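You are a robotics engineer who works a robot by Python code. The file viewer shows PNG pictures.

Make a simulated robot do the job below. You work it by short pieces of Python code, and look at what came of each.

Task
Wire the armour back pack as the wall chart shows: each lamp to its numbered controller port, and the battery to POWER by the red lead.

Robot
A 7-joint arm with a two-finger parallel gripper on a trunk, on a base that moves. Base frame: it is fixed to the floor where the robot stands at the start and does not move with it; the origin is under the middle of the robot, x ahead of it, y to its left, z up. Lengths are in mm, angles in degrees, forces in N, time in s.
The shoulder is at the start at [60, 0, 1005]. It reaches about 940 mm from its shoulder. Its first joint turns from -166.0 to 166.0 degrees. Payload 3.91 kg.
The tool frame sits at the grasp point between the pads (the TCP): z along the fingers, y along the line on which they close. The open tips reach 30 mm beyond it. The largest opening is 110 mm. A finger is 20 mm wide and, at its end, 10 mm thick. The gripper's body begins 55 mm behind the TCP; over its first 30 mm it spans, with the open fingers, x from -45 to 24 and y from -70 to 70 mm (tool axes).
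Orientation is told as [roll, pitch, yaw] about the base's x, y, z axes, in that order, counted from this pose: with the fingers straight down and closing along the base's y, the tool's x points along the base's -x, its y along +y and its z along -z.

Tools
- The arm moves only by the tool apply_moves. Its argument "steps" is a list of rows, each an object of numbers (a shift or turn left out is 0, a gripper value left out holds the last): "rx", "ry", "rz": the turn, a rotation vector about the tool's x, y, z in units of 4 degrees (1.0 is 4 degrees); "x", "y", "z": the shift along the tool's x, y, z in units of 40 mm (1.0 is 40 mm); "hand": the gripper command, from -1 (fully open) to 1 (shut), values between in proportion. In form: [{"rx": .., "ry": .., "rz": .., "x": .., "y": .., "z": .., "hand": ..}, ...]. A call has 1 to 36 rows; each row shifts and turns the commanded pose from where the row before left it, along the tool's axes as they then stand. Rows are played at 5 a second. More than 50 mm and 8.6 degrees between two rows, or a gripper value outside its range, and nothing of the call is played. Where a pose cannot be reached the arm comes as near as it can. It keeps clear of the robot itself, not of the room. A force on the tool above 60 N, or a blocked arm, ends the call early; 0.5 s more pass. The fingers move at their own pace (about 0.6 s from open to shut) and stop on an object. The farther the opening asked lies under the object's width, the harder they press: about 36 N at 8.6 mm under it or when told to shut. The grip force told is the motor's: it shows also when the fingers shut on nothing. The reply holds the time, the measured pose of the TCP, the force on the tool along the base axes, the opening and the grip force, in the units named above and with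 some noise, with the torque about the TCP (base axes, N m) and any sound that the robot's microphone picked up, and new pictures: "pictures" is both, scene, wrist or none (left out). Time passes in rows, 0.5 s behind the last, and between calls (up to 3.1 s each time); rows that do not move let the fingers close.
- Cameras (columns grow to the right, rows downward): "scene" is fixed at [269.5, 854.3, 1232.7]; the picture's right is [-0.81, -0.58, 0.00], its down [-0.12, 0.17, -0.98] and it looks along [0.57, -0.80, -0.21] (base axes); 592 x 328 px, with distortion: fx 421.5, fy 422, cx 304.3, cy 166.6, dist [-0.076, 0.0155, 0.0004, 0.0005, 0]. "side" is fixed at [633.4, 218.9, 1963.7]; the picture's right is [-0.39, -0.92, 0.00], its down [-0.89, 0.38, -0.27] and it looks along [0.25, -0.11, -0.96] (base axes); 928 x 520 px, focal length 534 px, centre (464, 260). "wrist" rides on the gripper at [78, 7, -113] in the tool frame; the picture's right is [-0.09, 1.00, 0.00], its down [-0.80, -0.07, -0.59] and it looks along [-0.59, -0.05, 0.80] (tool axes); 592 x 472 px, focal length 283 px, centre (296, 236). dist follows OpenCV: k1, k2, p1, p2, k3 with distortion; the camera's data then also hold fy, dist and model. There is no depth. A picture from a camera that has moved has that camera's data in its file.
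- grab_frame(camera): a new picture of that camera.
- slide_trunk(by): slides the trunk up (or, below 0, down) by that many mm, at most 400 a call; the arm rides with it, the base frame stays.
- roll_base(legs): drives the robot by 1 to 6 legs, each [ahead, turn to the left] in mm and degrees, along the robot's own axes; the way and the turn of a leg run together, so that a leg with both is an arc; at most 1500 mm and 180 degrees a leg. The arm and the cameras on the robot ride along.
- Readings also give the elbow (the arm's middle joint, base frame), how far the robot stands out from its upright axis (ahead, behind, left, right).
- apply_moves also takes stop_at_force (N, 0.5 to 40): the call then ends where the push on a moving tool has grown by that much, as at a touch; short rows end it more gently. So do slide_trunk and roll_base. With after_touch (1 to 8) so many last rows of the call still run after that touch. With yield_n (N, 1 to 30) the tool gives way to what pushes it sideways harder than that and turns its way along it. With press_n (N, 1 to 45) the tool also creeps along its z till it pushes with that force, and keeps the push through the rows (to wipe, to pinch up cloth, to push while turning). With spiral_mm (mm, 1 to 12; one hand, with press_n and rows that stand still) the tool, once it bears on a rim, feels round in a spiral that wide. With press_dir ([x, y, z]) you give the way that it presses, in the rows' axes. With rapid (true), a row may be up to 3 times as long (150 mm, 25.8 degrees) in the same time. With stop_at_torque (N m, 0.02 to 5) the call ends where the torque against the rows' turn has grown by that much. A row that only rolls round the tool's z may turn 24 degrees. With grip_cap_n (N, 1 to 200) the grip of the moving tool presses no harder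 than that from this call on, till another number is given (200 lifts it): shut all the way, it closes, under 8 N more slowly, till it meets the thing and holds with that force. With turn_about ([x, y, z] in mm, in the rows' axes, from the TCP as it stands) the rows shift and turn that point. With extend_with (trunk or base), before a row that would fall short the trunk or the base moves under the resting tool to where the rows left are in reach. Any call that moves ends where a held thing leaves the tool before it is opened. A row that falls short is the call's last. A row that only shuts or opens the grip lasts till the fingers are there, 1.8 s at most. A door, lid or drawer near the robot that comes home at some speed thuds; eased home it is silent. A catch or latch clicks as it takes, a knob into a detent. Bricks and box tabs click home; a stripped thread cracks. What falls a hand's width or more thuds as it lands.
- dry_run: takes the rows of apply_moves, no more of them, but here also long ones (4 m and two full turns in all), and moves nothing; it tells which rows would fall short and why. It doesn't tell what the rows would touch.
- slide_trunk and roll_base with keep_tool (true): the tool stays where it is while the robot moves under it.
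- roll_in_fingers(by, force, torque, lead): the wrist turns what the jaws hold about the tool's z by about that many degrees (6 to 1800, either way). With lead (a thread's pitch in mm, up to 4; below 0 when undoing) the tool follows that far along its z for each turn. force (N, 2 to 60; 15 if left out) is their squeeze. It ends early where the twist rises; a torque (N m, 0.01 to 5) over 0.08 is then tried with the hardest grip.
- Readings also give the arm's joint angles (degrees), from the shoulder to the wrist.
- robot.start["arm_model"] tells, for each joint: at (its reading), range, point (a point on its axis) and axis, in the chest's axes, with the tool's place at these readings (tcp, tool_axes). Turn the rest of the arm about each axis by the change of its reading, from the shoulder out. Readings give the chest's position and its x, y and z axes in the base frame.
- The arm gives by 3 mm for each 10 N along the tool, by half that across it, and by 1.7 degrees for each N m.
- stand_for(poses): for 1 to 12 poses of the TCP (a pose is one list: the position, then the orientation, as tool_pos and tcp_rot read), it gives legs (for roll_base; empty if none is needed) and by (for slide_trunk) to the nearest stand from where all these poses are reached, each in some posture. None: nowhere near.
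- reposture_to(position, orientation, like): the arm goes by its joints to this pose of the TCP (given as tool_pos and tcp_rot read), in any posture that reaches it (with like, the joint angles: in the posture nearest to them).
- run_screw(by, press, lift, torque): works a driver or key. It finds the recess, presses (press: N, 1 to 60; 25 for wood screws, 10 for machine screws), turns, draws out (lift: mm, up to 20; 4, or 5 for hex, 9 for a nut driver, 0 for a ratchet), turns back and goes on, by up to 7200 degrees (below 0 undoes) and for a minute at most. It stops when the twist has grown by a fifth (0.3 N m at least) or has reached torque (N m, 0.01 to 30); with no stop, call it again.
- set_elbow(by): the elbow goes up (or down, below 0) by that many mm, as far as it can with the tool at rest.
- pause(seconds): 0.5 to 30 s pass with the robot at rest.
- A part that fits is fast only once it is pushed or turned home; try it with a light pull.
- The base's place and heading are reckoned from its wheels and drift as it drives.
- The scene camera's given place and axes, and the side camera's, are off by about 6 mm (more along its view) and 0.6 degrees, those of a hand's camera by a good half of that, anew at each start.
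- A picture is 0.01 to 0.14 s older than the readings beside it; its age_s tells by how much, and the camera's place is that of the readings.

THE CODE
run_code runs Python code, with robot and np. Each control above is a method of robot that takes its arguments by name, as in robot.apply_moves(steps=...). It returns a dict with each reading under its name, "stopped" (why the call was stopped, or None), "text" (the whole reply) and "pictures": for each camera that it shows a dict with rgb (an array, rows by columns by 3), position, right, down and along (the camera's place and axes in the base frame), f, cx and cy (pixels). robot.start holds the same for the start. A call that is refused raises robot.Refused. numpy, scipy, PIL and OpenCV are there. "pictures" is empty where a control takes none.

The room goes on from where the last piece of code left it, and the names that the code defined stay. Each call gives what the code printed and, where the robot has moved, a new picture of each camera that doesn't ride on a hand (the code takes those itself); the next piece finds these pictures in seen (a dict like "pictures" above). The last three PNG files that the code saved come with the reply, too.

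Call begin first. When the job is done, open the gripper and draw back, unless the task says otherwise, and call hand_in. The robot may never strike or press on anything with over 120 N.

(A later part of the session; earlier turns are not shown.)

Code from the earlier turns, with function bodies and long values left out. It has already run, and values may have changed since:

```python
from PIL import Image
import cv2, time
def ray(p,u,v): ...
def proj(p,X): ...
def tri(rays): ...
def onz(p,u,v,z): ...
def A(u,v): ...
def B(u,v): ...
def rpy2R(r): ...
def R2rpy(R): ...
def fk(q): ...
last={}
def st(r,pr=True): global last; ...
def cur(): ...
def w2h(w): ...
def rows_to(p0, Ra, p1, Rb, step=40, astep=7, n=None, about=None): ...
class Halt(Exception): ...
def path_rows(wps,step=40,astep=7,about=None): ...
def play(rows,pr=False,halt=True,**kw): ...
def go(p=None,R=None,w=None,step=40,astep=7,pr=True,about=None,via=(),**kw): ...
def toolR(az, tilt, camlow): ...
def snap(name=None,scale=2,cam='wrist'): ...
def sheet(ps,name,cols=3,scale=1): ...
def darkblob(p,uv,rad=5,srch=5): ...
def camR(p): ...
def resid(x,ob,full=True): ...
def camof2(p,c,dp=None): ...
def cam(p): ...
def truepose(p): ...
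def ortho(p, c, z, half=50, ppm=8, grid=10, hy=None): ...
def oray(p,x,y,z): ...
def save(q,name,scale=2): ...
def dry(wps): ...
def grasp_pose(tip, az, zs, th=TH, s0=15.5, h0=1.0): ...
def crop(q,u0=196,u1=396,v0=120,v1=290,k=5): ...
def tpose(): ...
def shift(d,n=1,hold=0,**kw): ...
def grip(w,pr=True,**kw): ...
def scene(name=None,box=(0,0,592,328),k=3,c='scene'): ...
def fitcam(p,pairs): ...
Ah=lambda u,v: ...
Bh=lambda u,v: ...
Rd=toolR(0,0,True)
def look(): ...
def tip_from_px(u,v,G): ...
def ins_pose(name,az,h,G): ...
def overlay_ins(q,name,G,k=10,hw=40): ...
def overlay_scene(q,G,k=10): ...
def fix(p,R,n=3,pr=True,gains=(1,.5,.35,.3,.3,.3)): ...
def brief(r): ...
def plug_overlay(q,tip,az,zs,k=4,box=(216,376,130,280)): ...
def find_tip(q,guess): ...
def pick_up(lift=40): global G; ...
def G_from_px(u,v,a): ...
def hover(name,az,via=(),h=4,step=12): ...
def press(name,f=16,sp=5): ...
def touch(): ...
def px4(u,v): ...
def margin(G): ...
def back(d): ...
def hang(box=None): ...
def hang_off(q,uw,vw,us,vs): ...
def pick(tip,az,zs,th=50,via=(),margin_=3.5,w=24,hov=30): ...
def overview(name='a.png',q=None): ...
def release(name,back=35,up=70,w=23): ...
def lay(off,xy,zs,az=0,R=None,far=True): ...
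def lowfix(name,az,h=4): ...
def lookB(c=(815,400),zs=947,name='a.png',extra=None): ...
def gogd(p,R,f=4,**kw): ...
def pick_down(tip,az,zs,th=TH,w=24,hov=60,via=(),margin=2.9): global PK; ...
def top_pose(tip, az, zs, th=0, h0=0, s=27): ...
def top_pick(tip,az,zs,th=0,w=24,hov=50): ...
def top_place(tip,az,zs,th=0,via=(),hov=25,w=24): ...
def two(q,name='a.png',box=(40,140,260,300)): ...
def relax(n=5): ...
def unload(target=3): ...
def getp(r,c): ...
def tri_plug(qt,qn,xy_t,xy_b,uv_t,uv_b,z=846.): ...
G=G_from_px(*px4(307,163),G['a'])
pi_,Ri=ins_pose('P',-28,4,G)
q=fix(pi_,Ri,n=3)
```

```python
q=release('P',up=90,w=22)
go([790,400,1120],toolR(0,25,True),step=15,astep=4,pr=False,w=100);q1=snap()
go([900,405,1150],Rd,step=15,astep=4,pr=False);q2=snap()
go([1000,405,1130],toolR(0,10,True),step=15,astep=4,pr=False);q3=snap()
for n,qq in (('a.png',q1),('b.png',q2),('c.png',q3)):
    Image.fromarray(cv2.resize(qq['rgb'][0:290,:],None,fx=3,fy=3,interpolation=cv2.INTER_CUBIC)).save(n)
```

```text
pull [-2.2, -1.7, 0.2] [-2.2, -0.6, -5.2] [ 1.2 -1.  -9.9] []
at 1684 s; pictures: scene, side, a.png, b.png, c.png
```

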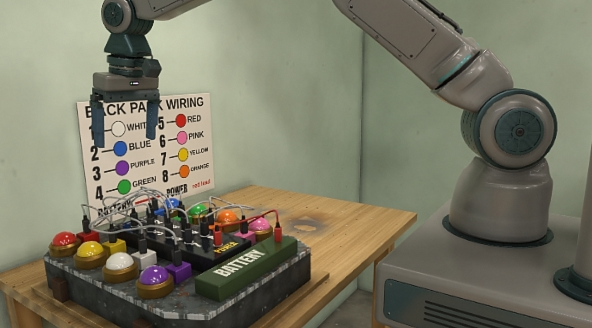

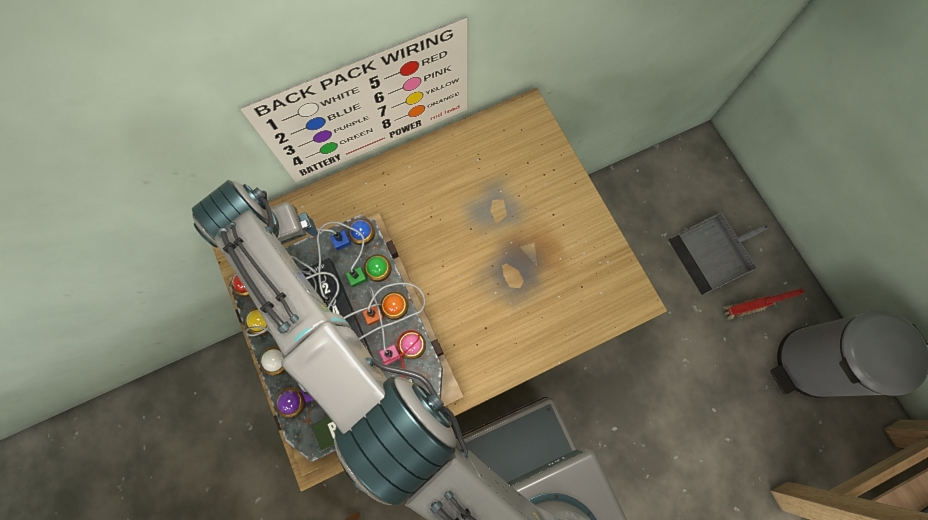

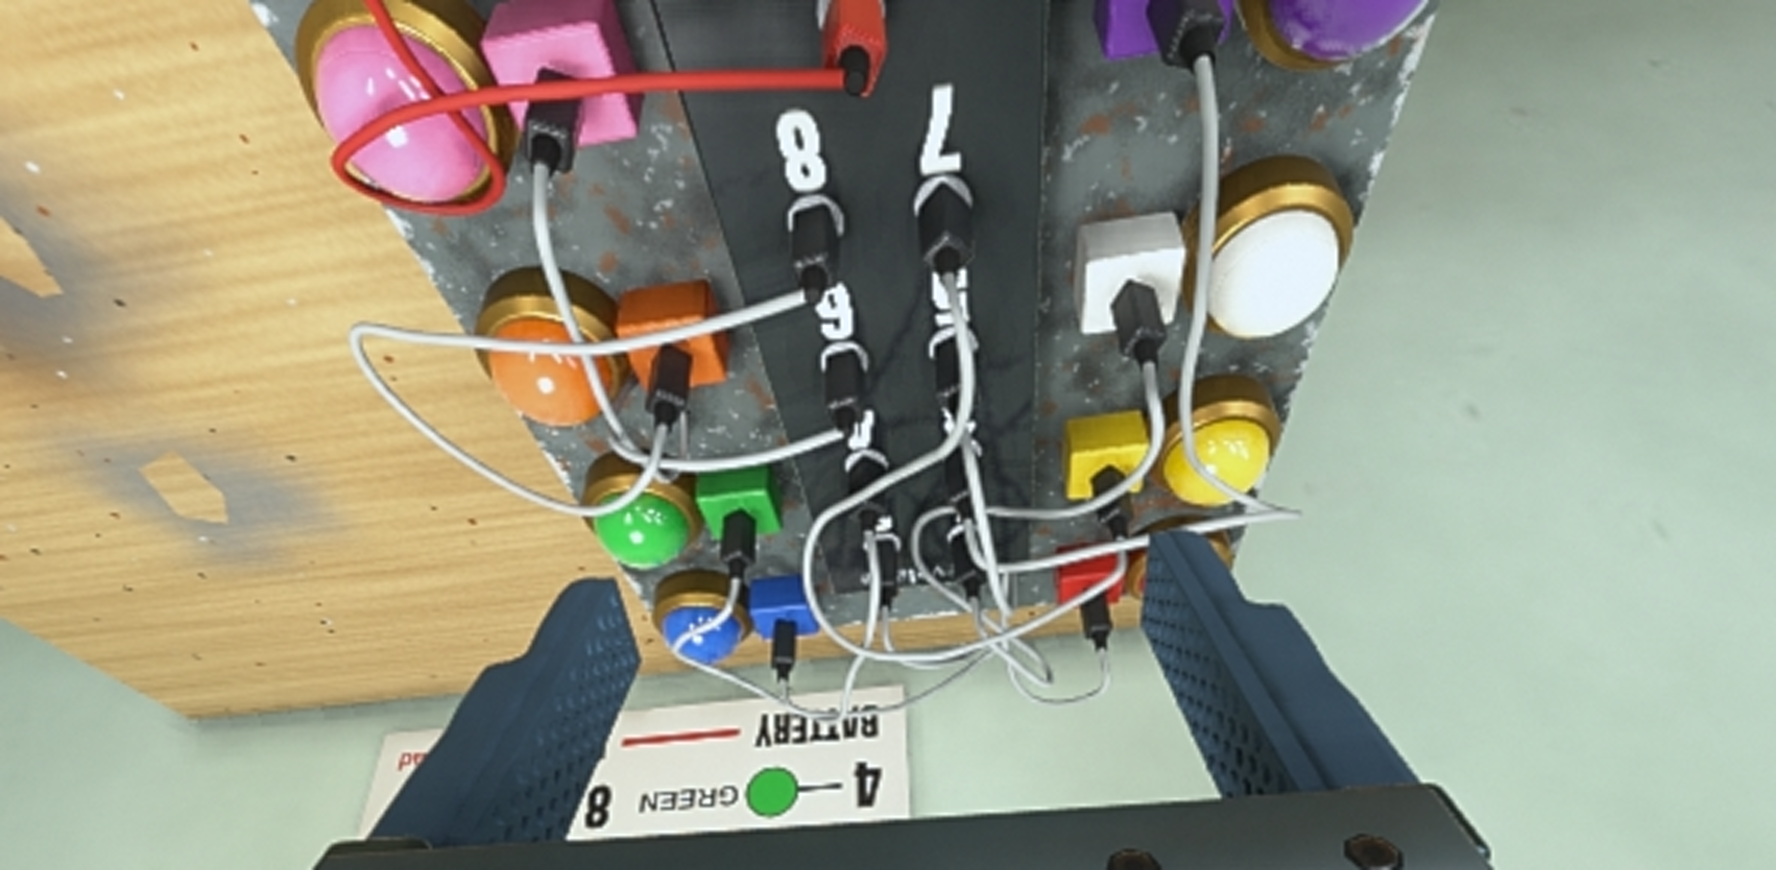

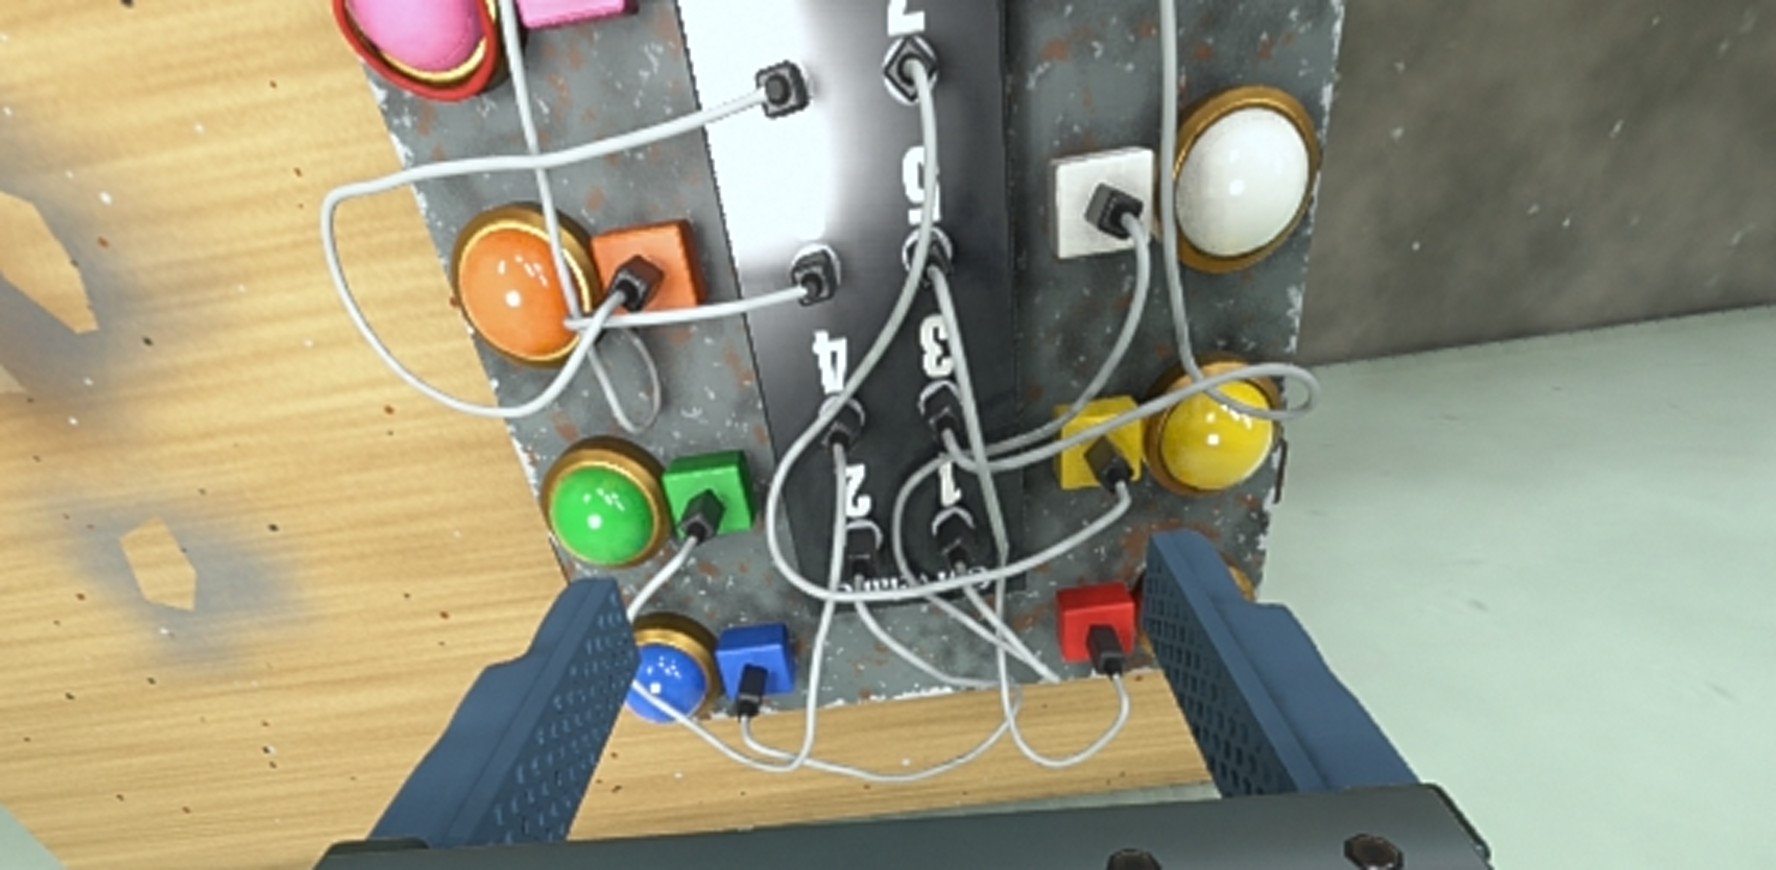

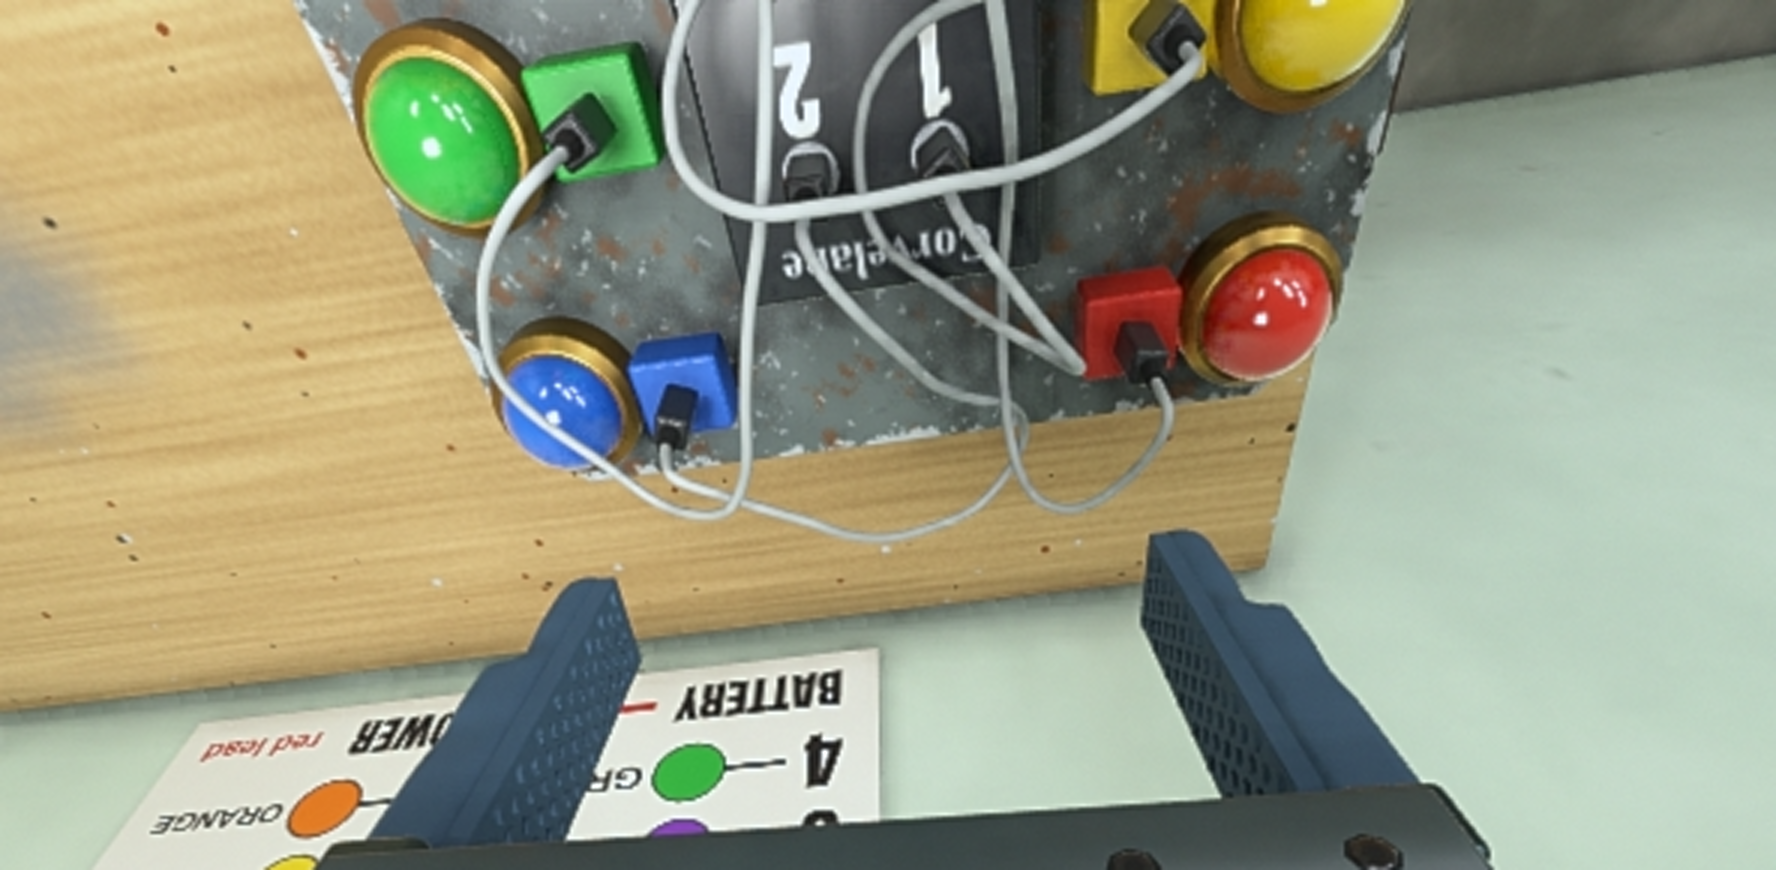

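```python
go([930,250,1170],Rd,step=20,pr=False)
go([930,140,1100],toolR(45,10,True),step=15,astep=4,pr=False)
wp=[([950,185,985],toolR(90,36,True))];d=dry(wp)
if 'every row is in reach' in d['text']:
    gogd(*wp[0],step=12,astep=3);q1=snap()
    gogd([800,180,985],toolR(100,36,True),step=12,astep=3);q2=snap();st(last)
    for n,qq in (('a.png',q1),('b.png',q2)):
        Image.fromarray(cv2.resize(qq['rgb'][40:290,56:536][::-1,::-1],None,fx=4,fy=4,interpolation=cv2.INTER_CUBIC)).save(n)
scene('c.png',(40,175,320,315),6);None
```

```text
off by 3.8 mm 0.4 deg
every row is in reach
t 1701.1 pos [800.8, 179.5, 986.4] rot [-0.3, -35.9, 100.5] F [0.0, -0.6, 0.1] w 100.0 g 0.0 q [38.7, 39.4, 29.2, 114.5, 21.1, 46.3, -129.1]
at 1701 s; pictures: scene, side, a.png, b.png, c.png
```

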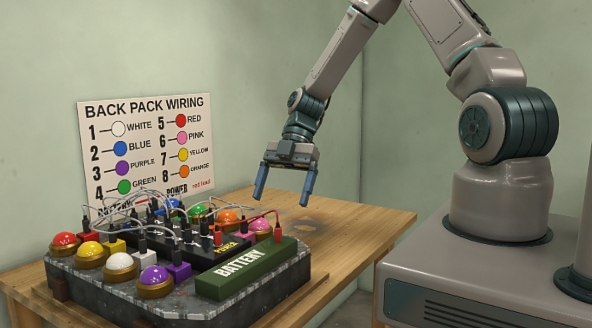

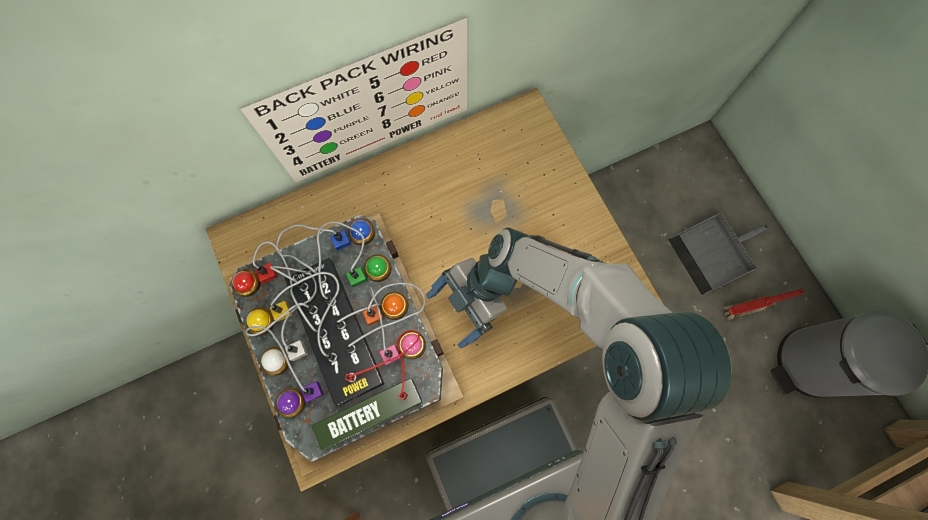

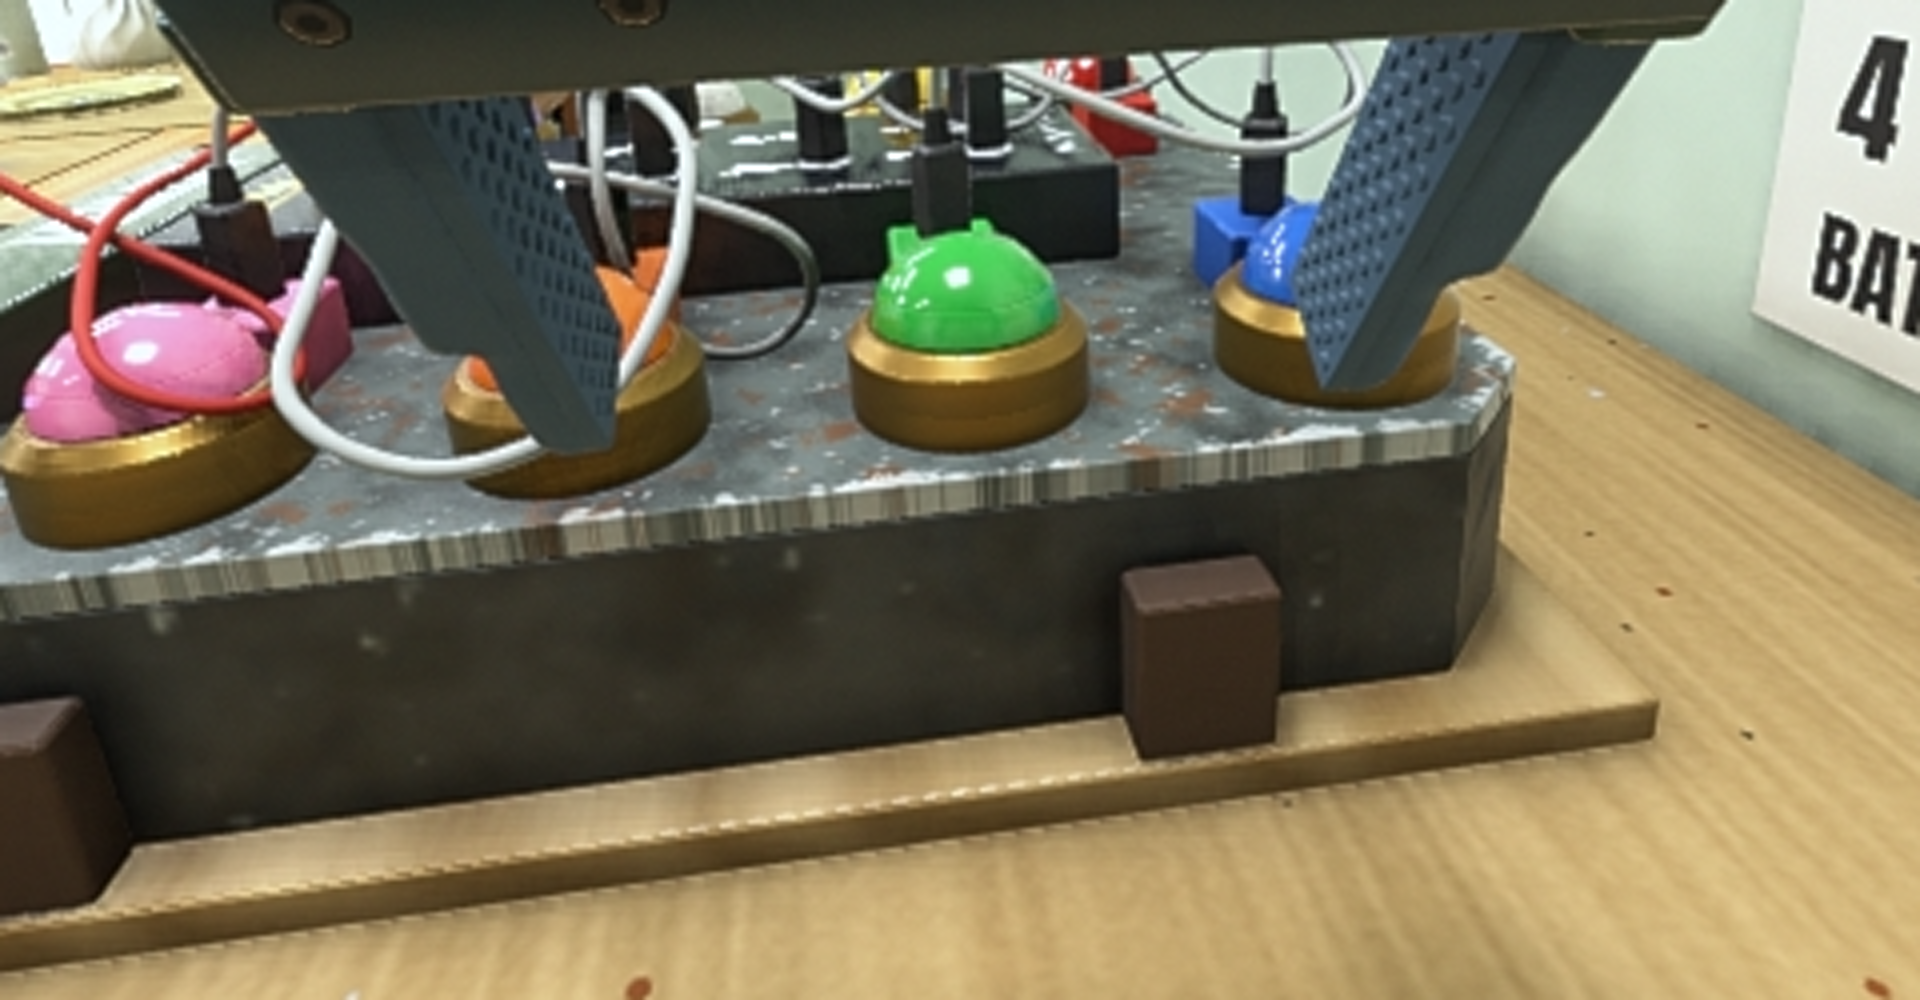

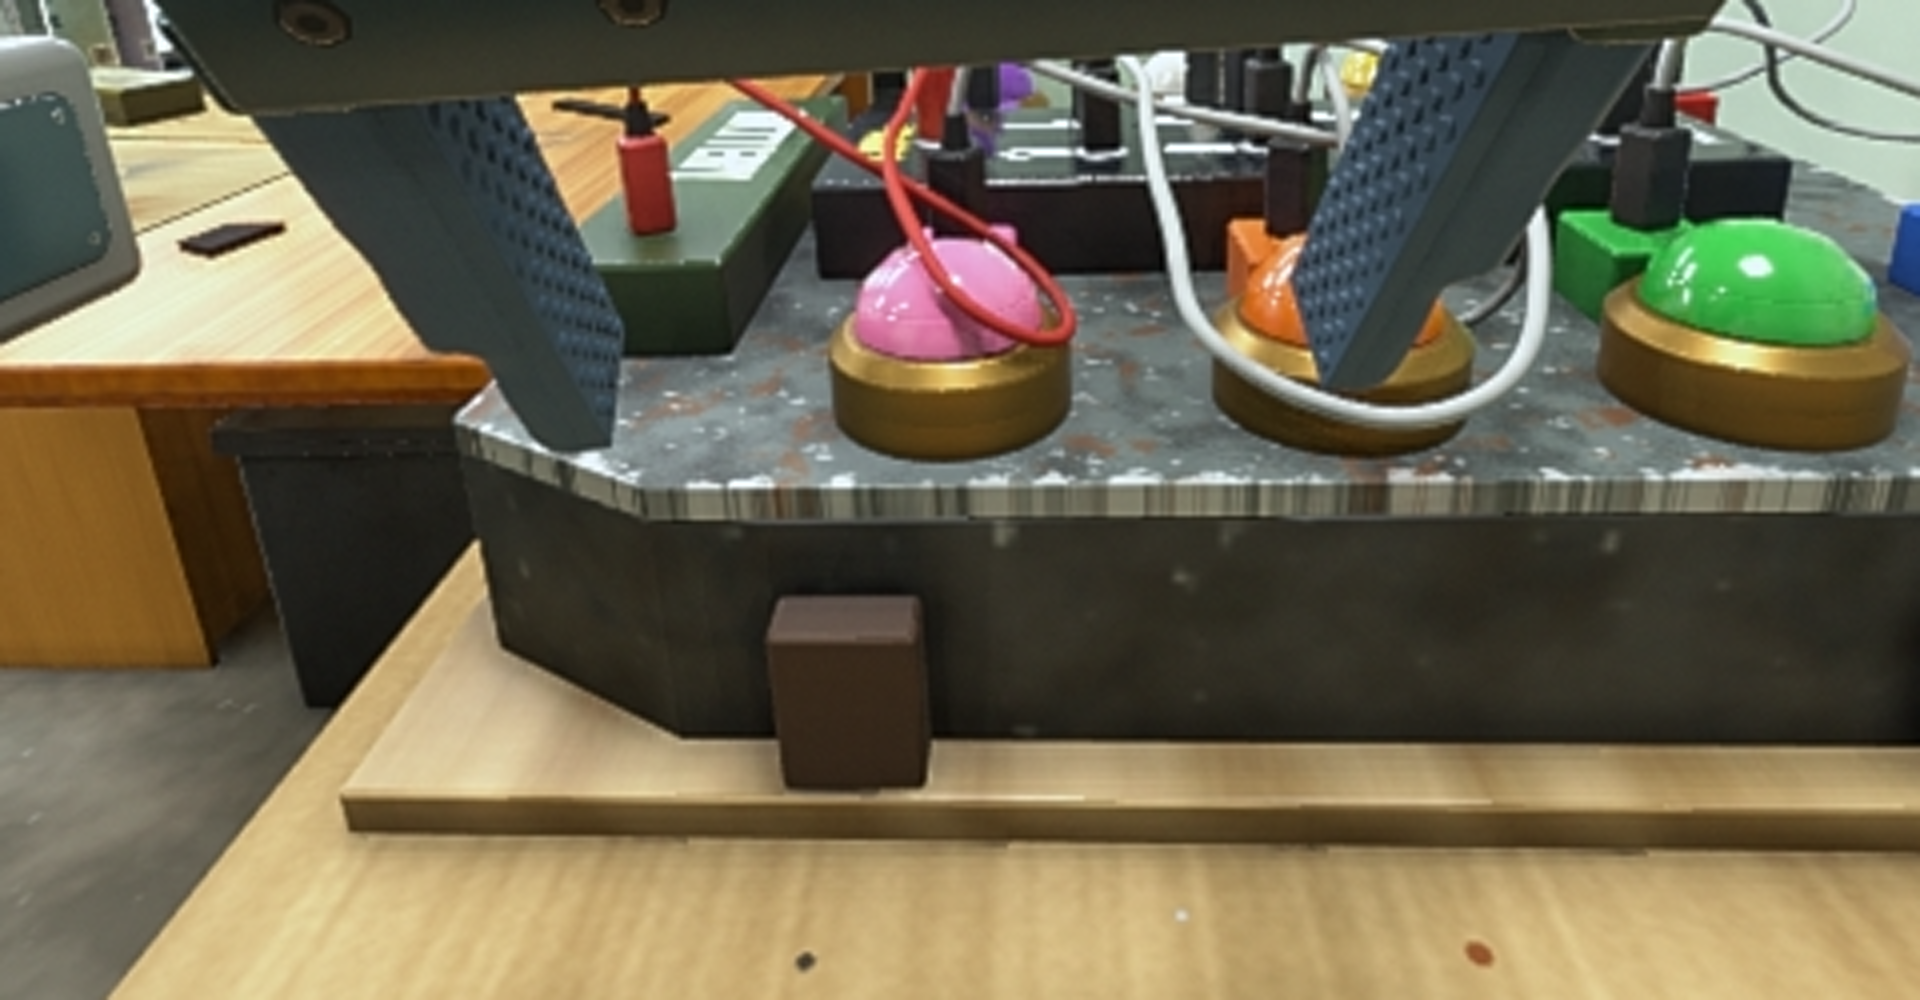

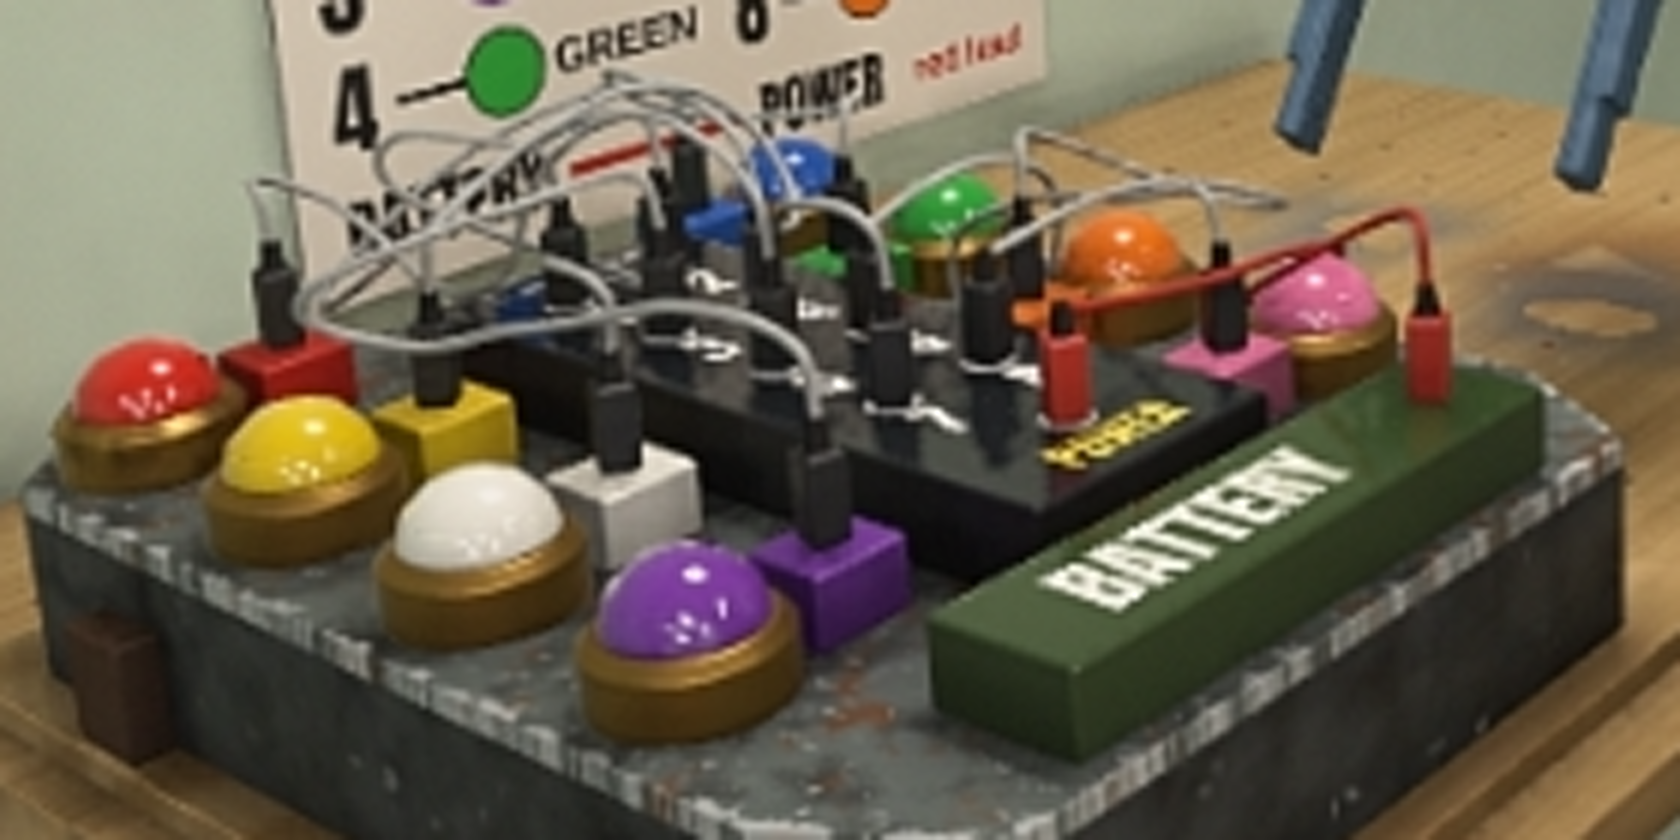

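```python
gogd([800,100,1080],toolR(90,20,True),step=15,astep=4)
go([780,-20,1280],Rd,step=20,astep=6,w=110)
r=robot.pause(seconds=3);print(r['text'])
scene('a.png',(200,190,470,470),4,'side');None
```

```text
t 1710.1 pos [780.1, -19.5, 1279.0] rot [-0.2, 0.0, -0.1] F [0.4, -0.9, 0.6] w 109.7 g 0.0 q [30.5, 9.3, 4.5, 92.4, -1.0, 78.1, -24.5]  
time: 1713.1
tool_pos: [780.5, -19.4, 1279.1]
tcp_rot: [-0.2, 0.0, 0.0]
force: [-0.4, 0.2, -0.4]
mean force: [0.0, 0.02, 0.04]
torque: [-0.01, 0.0, 0.04]
gripper_width: 109.7
grip_force: 0.1
joint angles: [30.5, 9.4, 4.5, 92.3, -0.9, 78.3, -24.7]
elbow: [464.9, 129.0, 1517.8]
trunk travel left (down, up): [-594.0, 16.0]
robot x, y, heading: [318.3, 174.4, 1.0]
stands out: [514.0, 257.0, 258.0, 272.0]
chest position: [315.1, 172.9, 1149.9]
chest axes: [[0.9998, 0.019, 0.0], [-0.019, 0.9998, 0.0], [0.0, 0.0, 1.0]]
at 1713 s; pictures: scene, side, a.png
```

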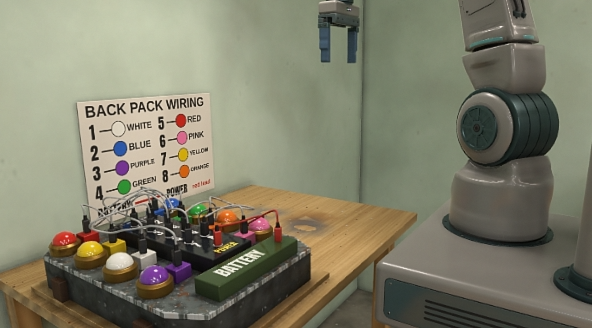

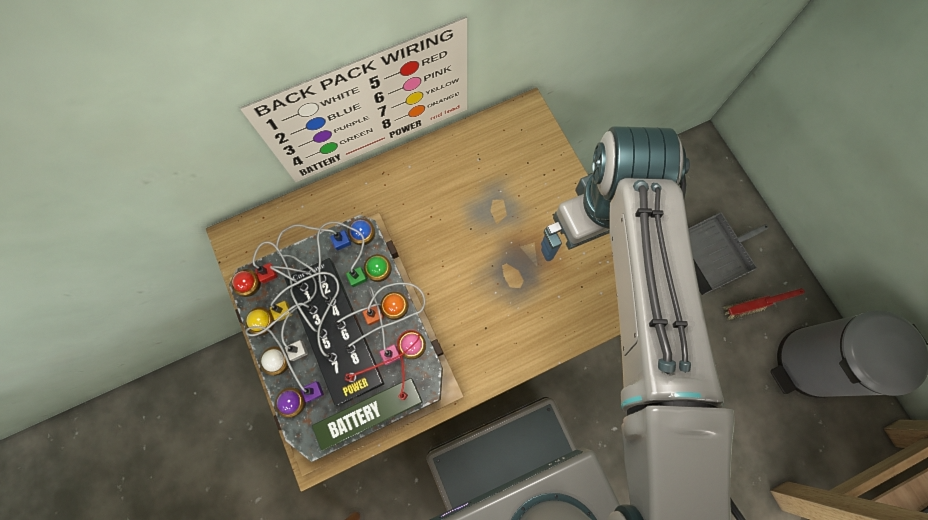

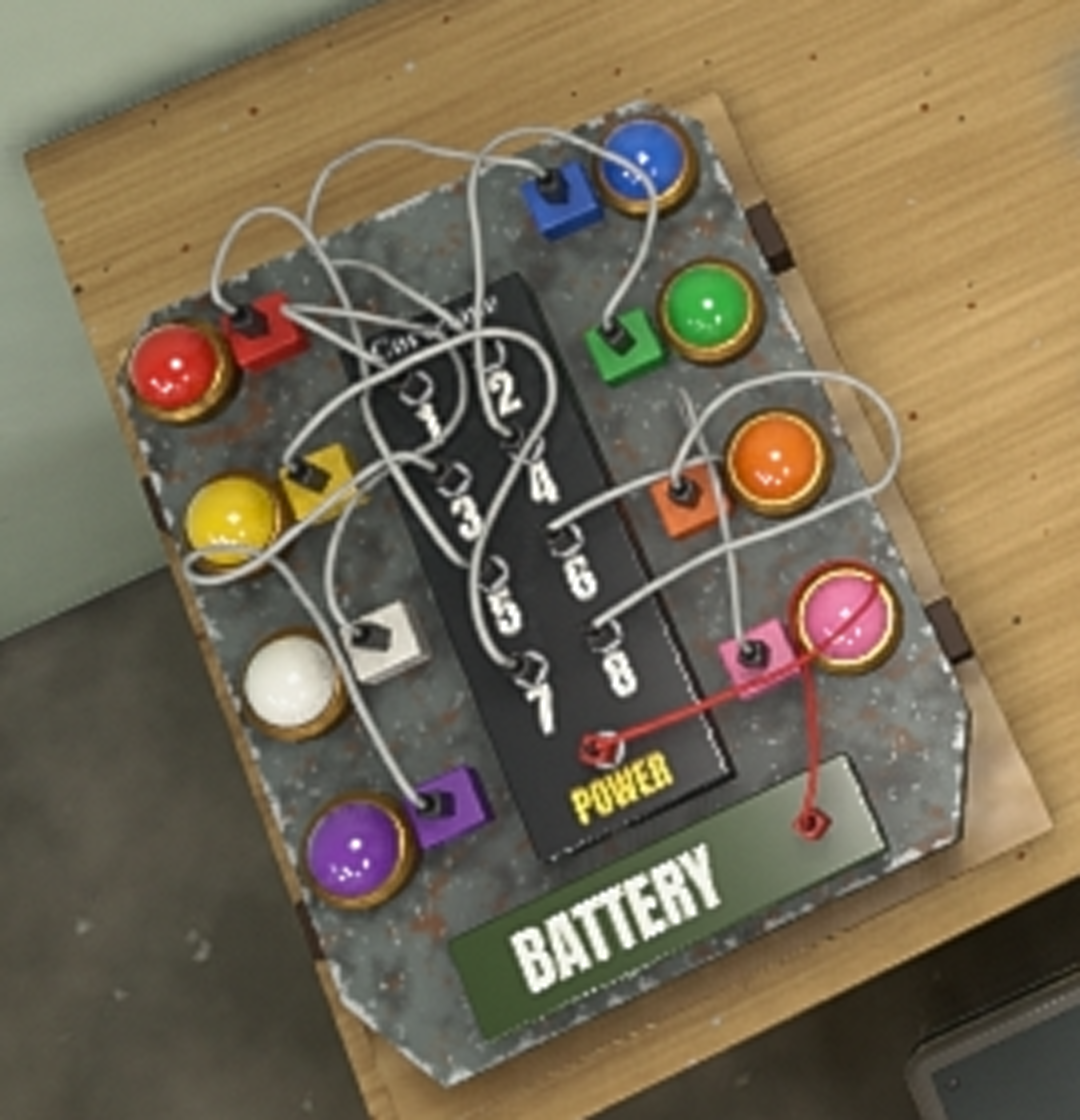

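Request:
hand_in()

```text
Handed in.
```

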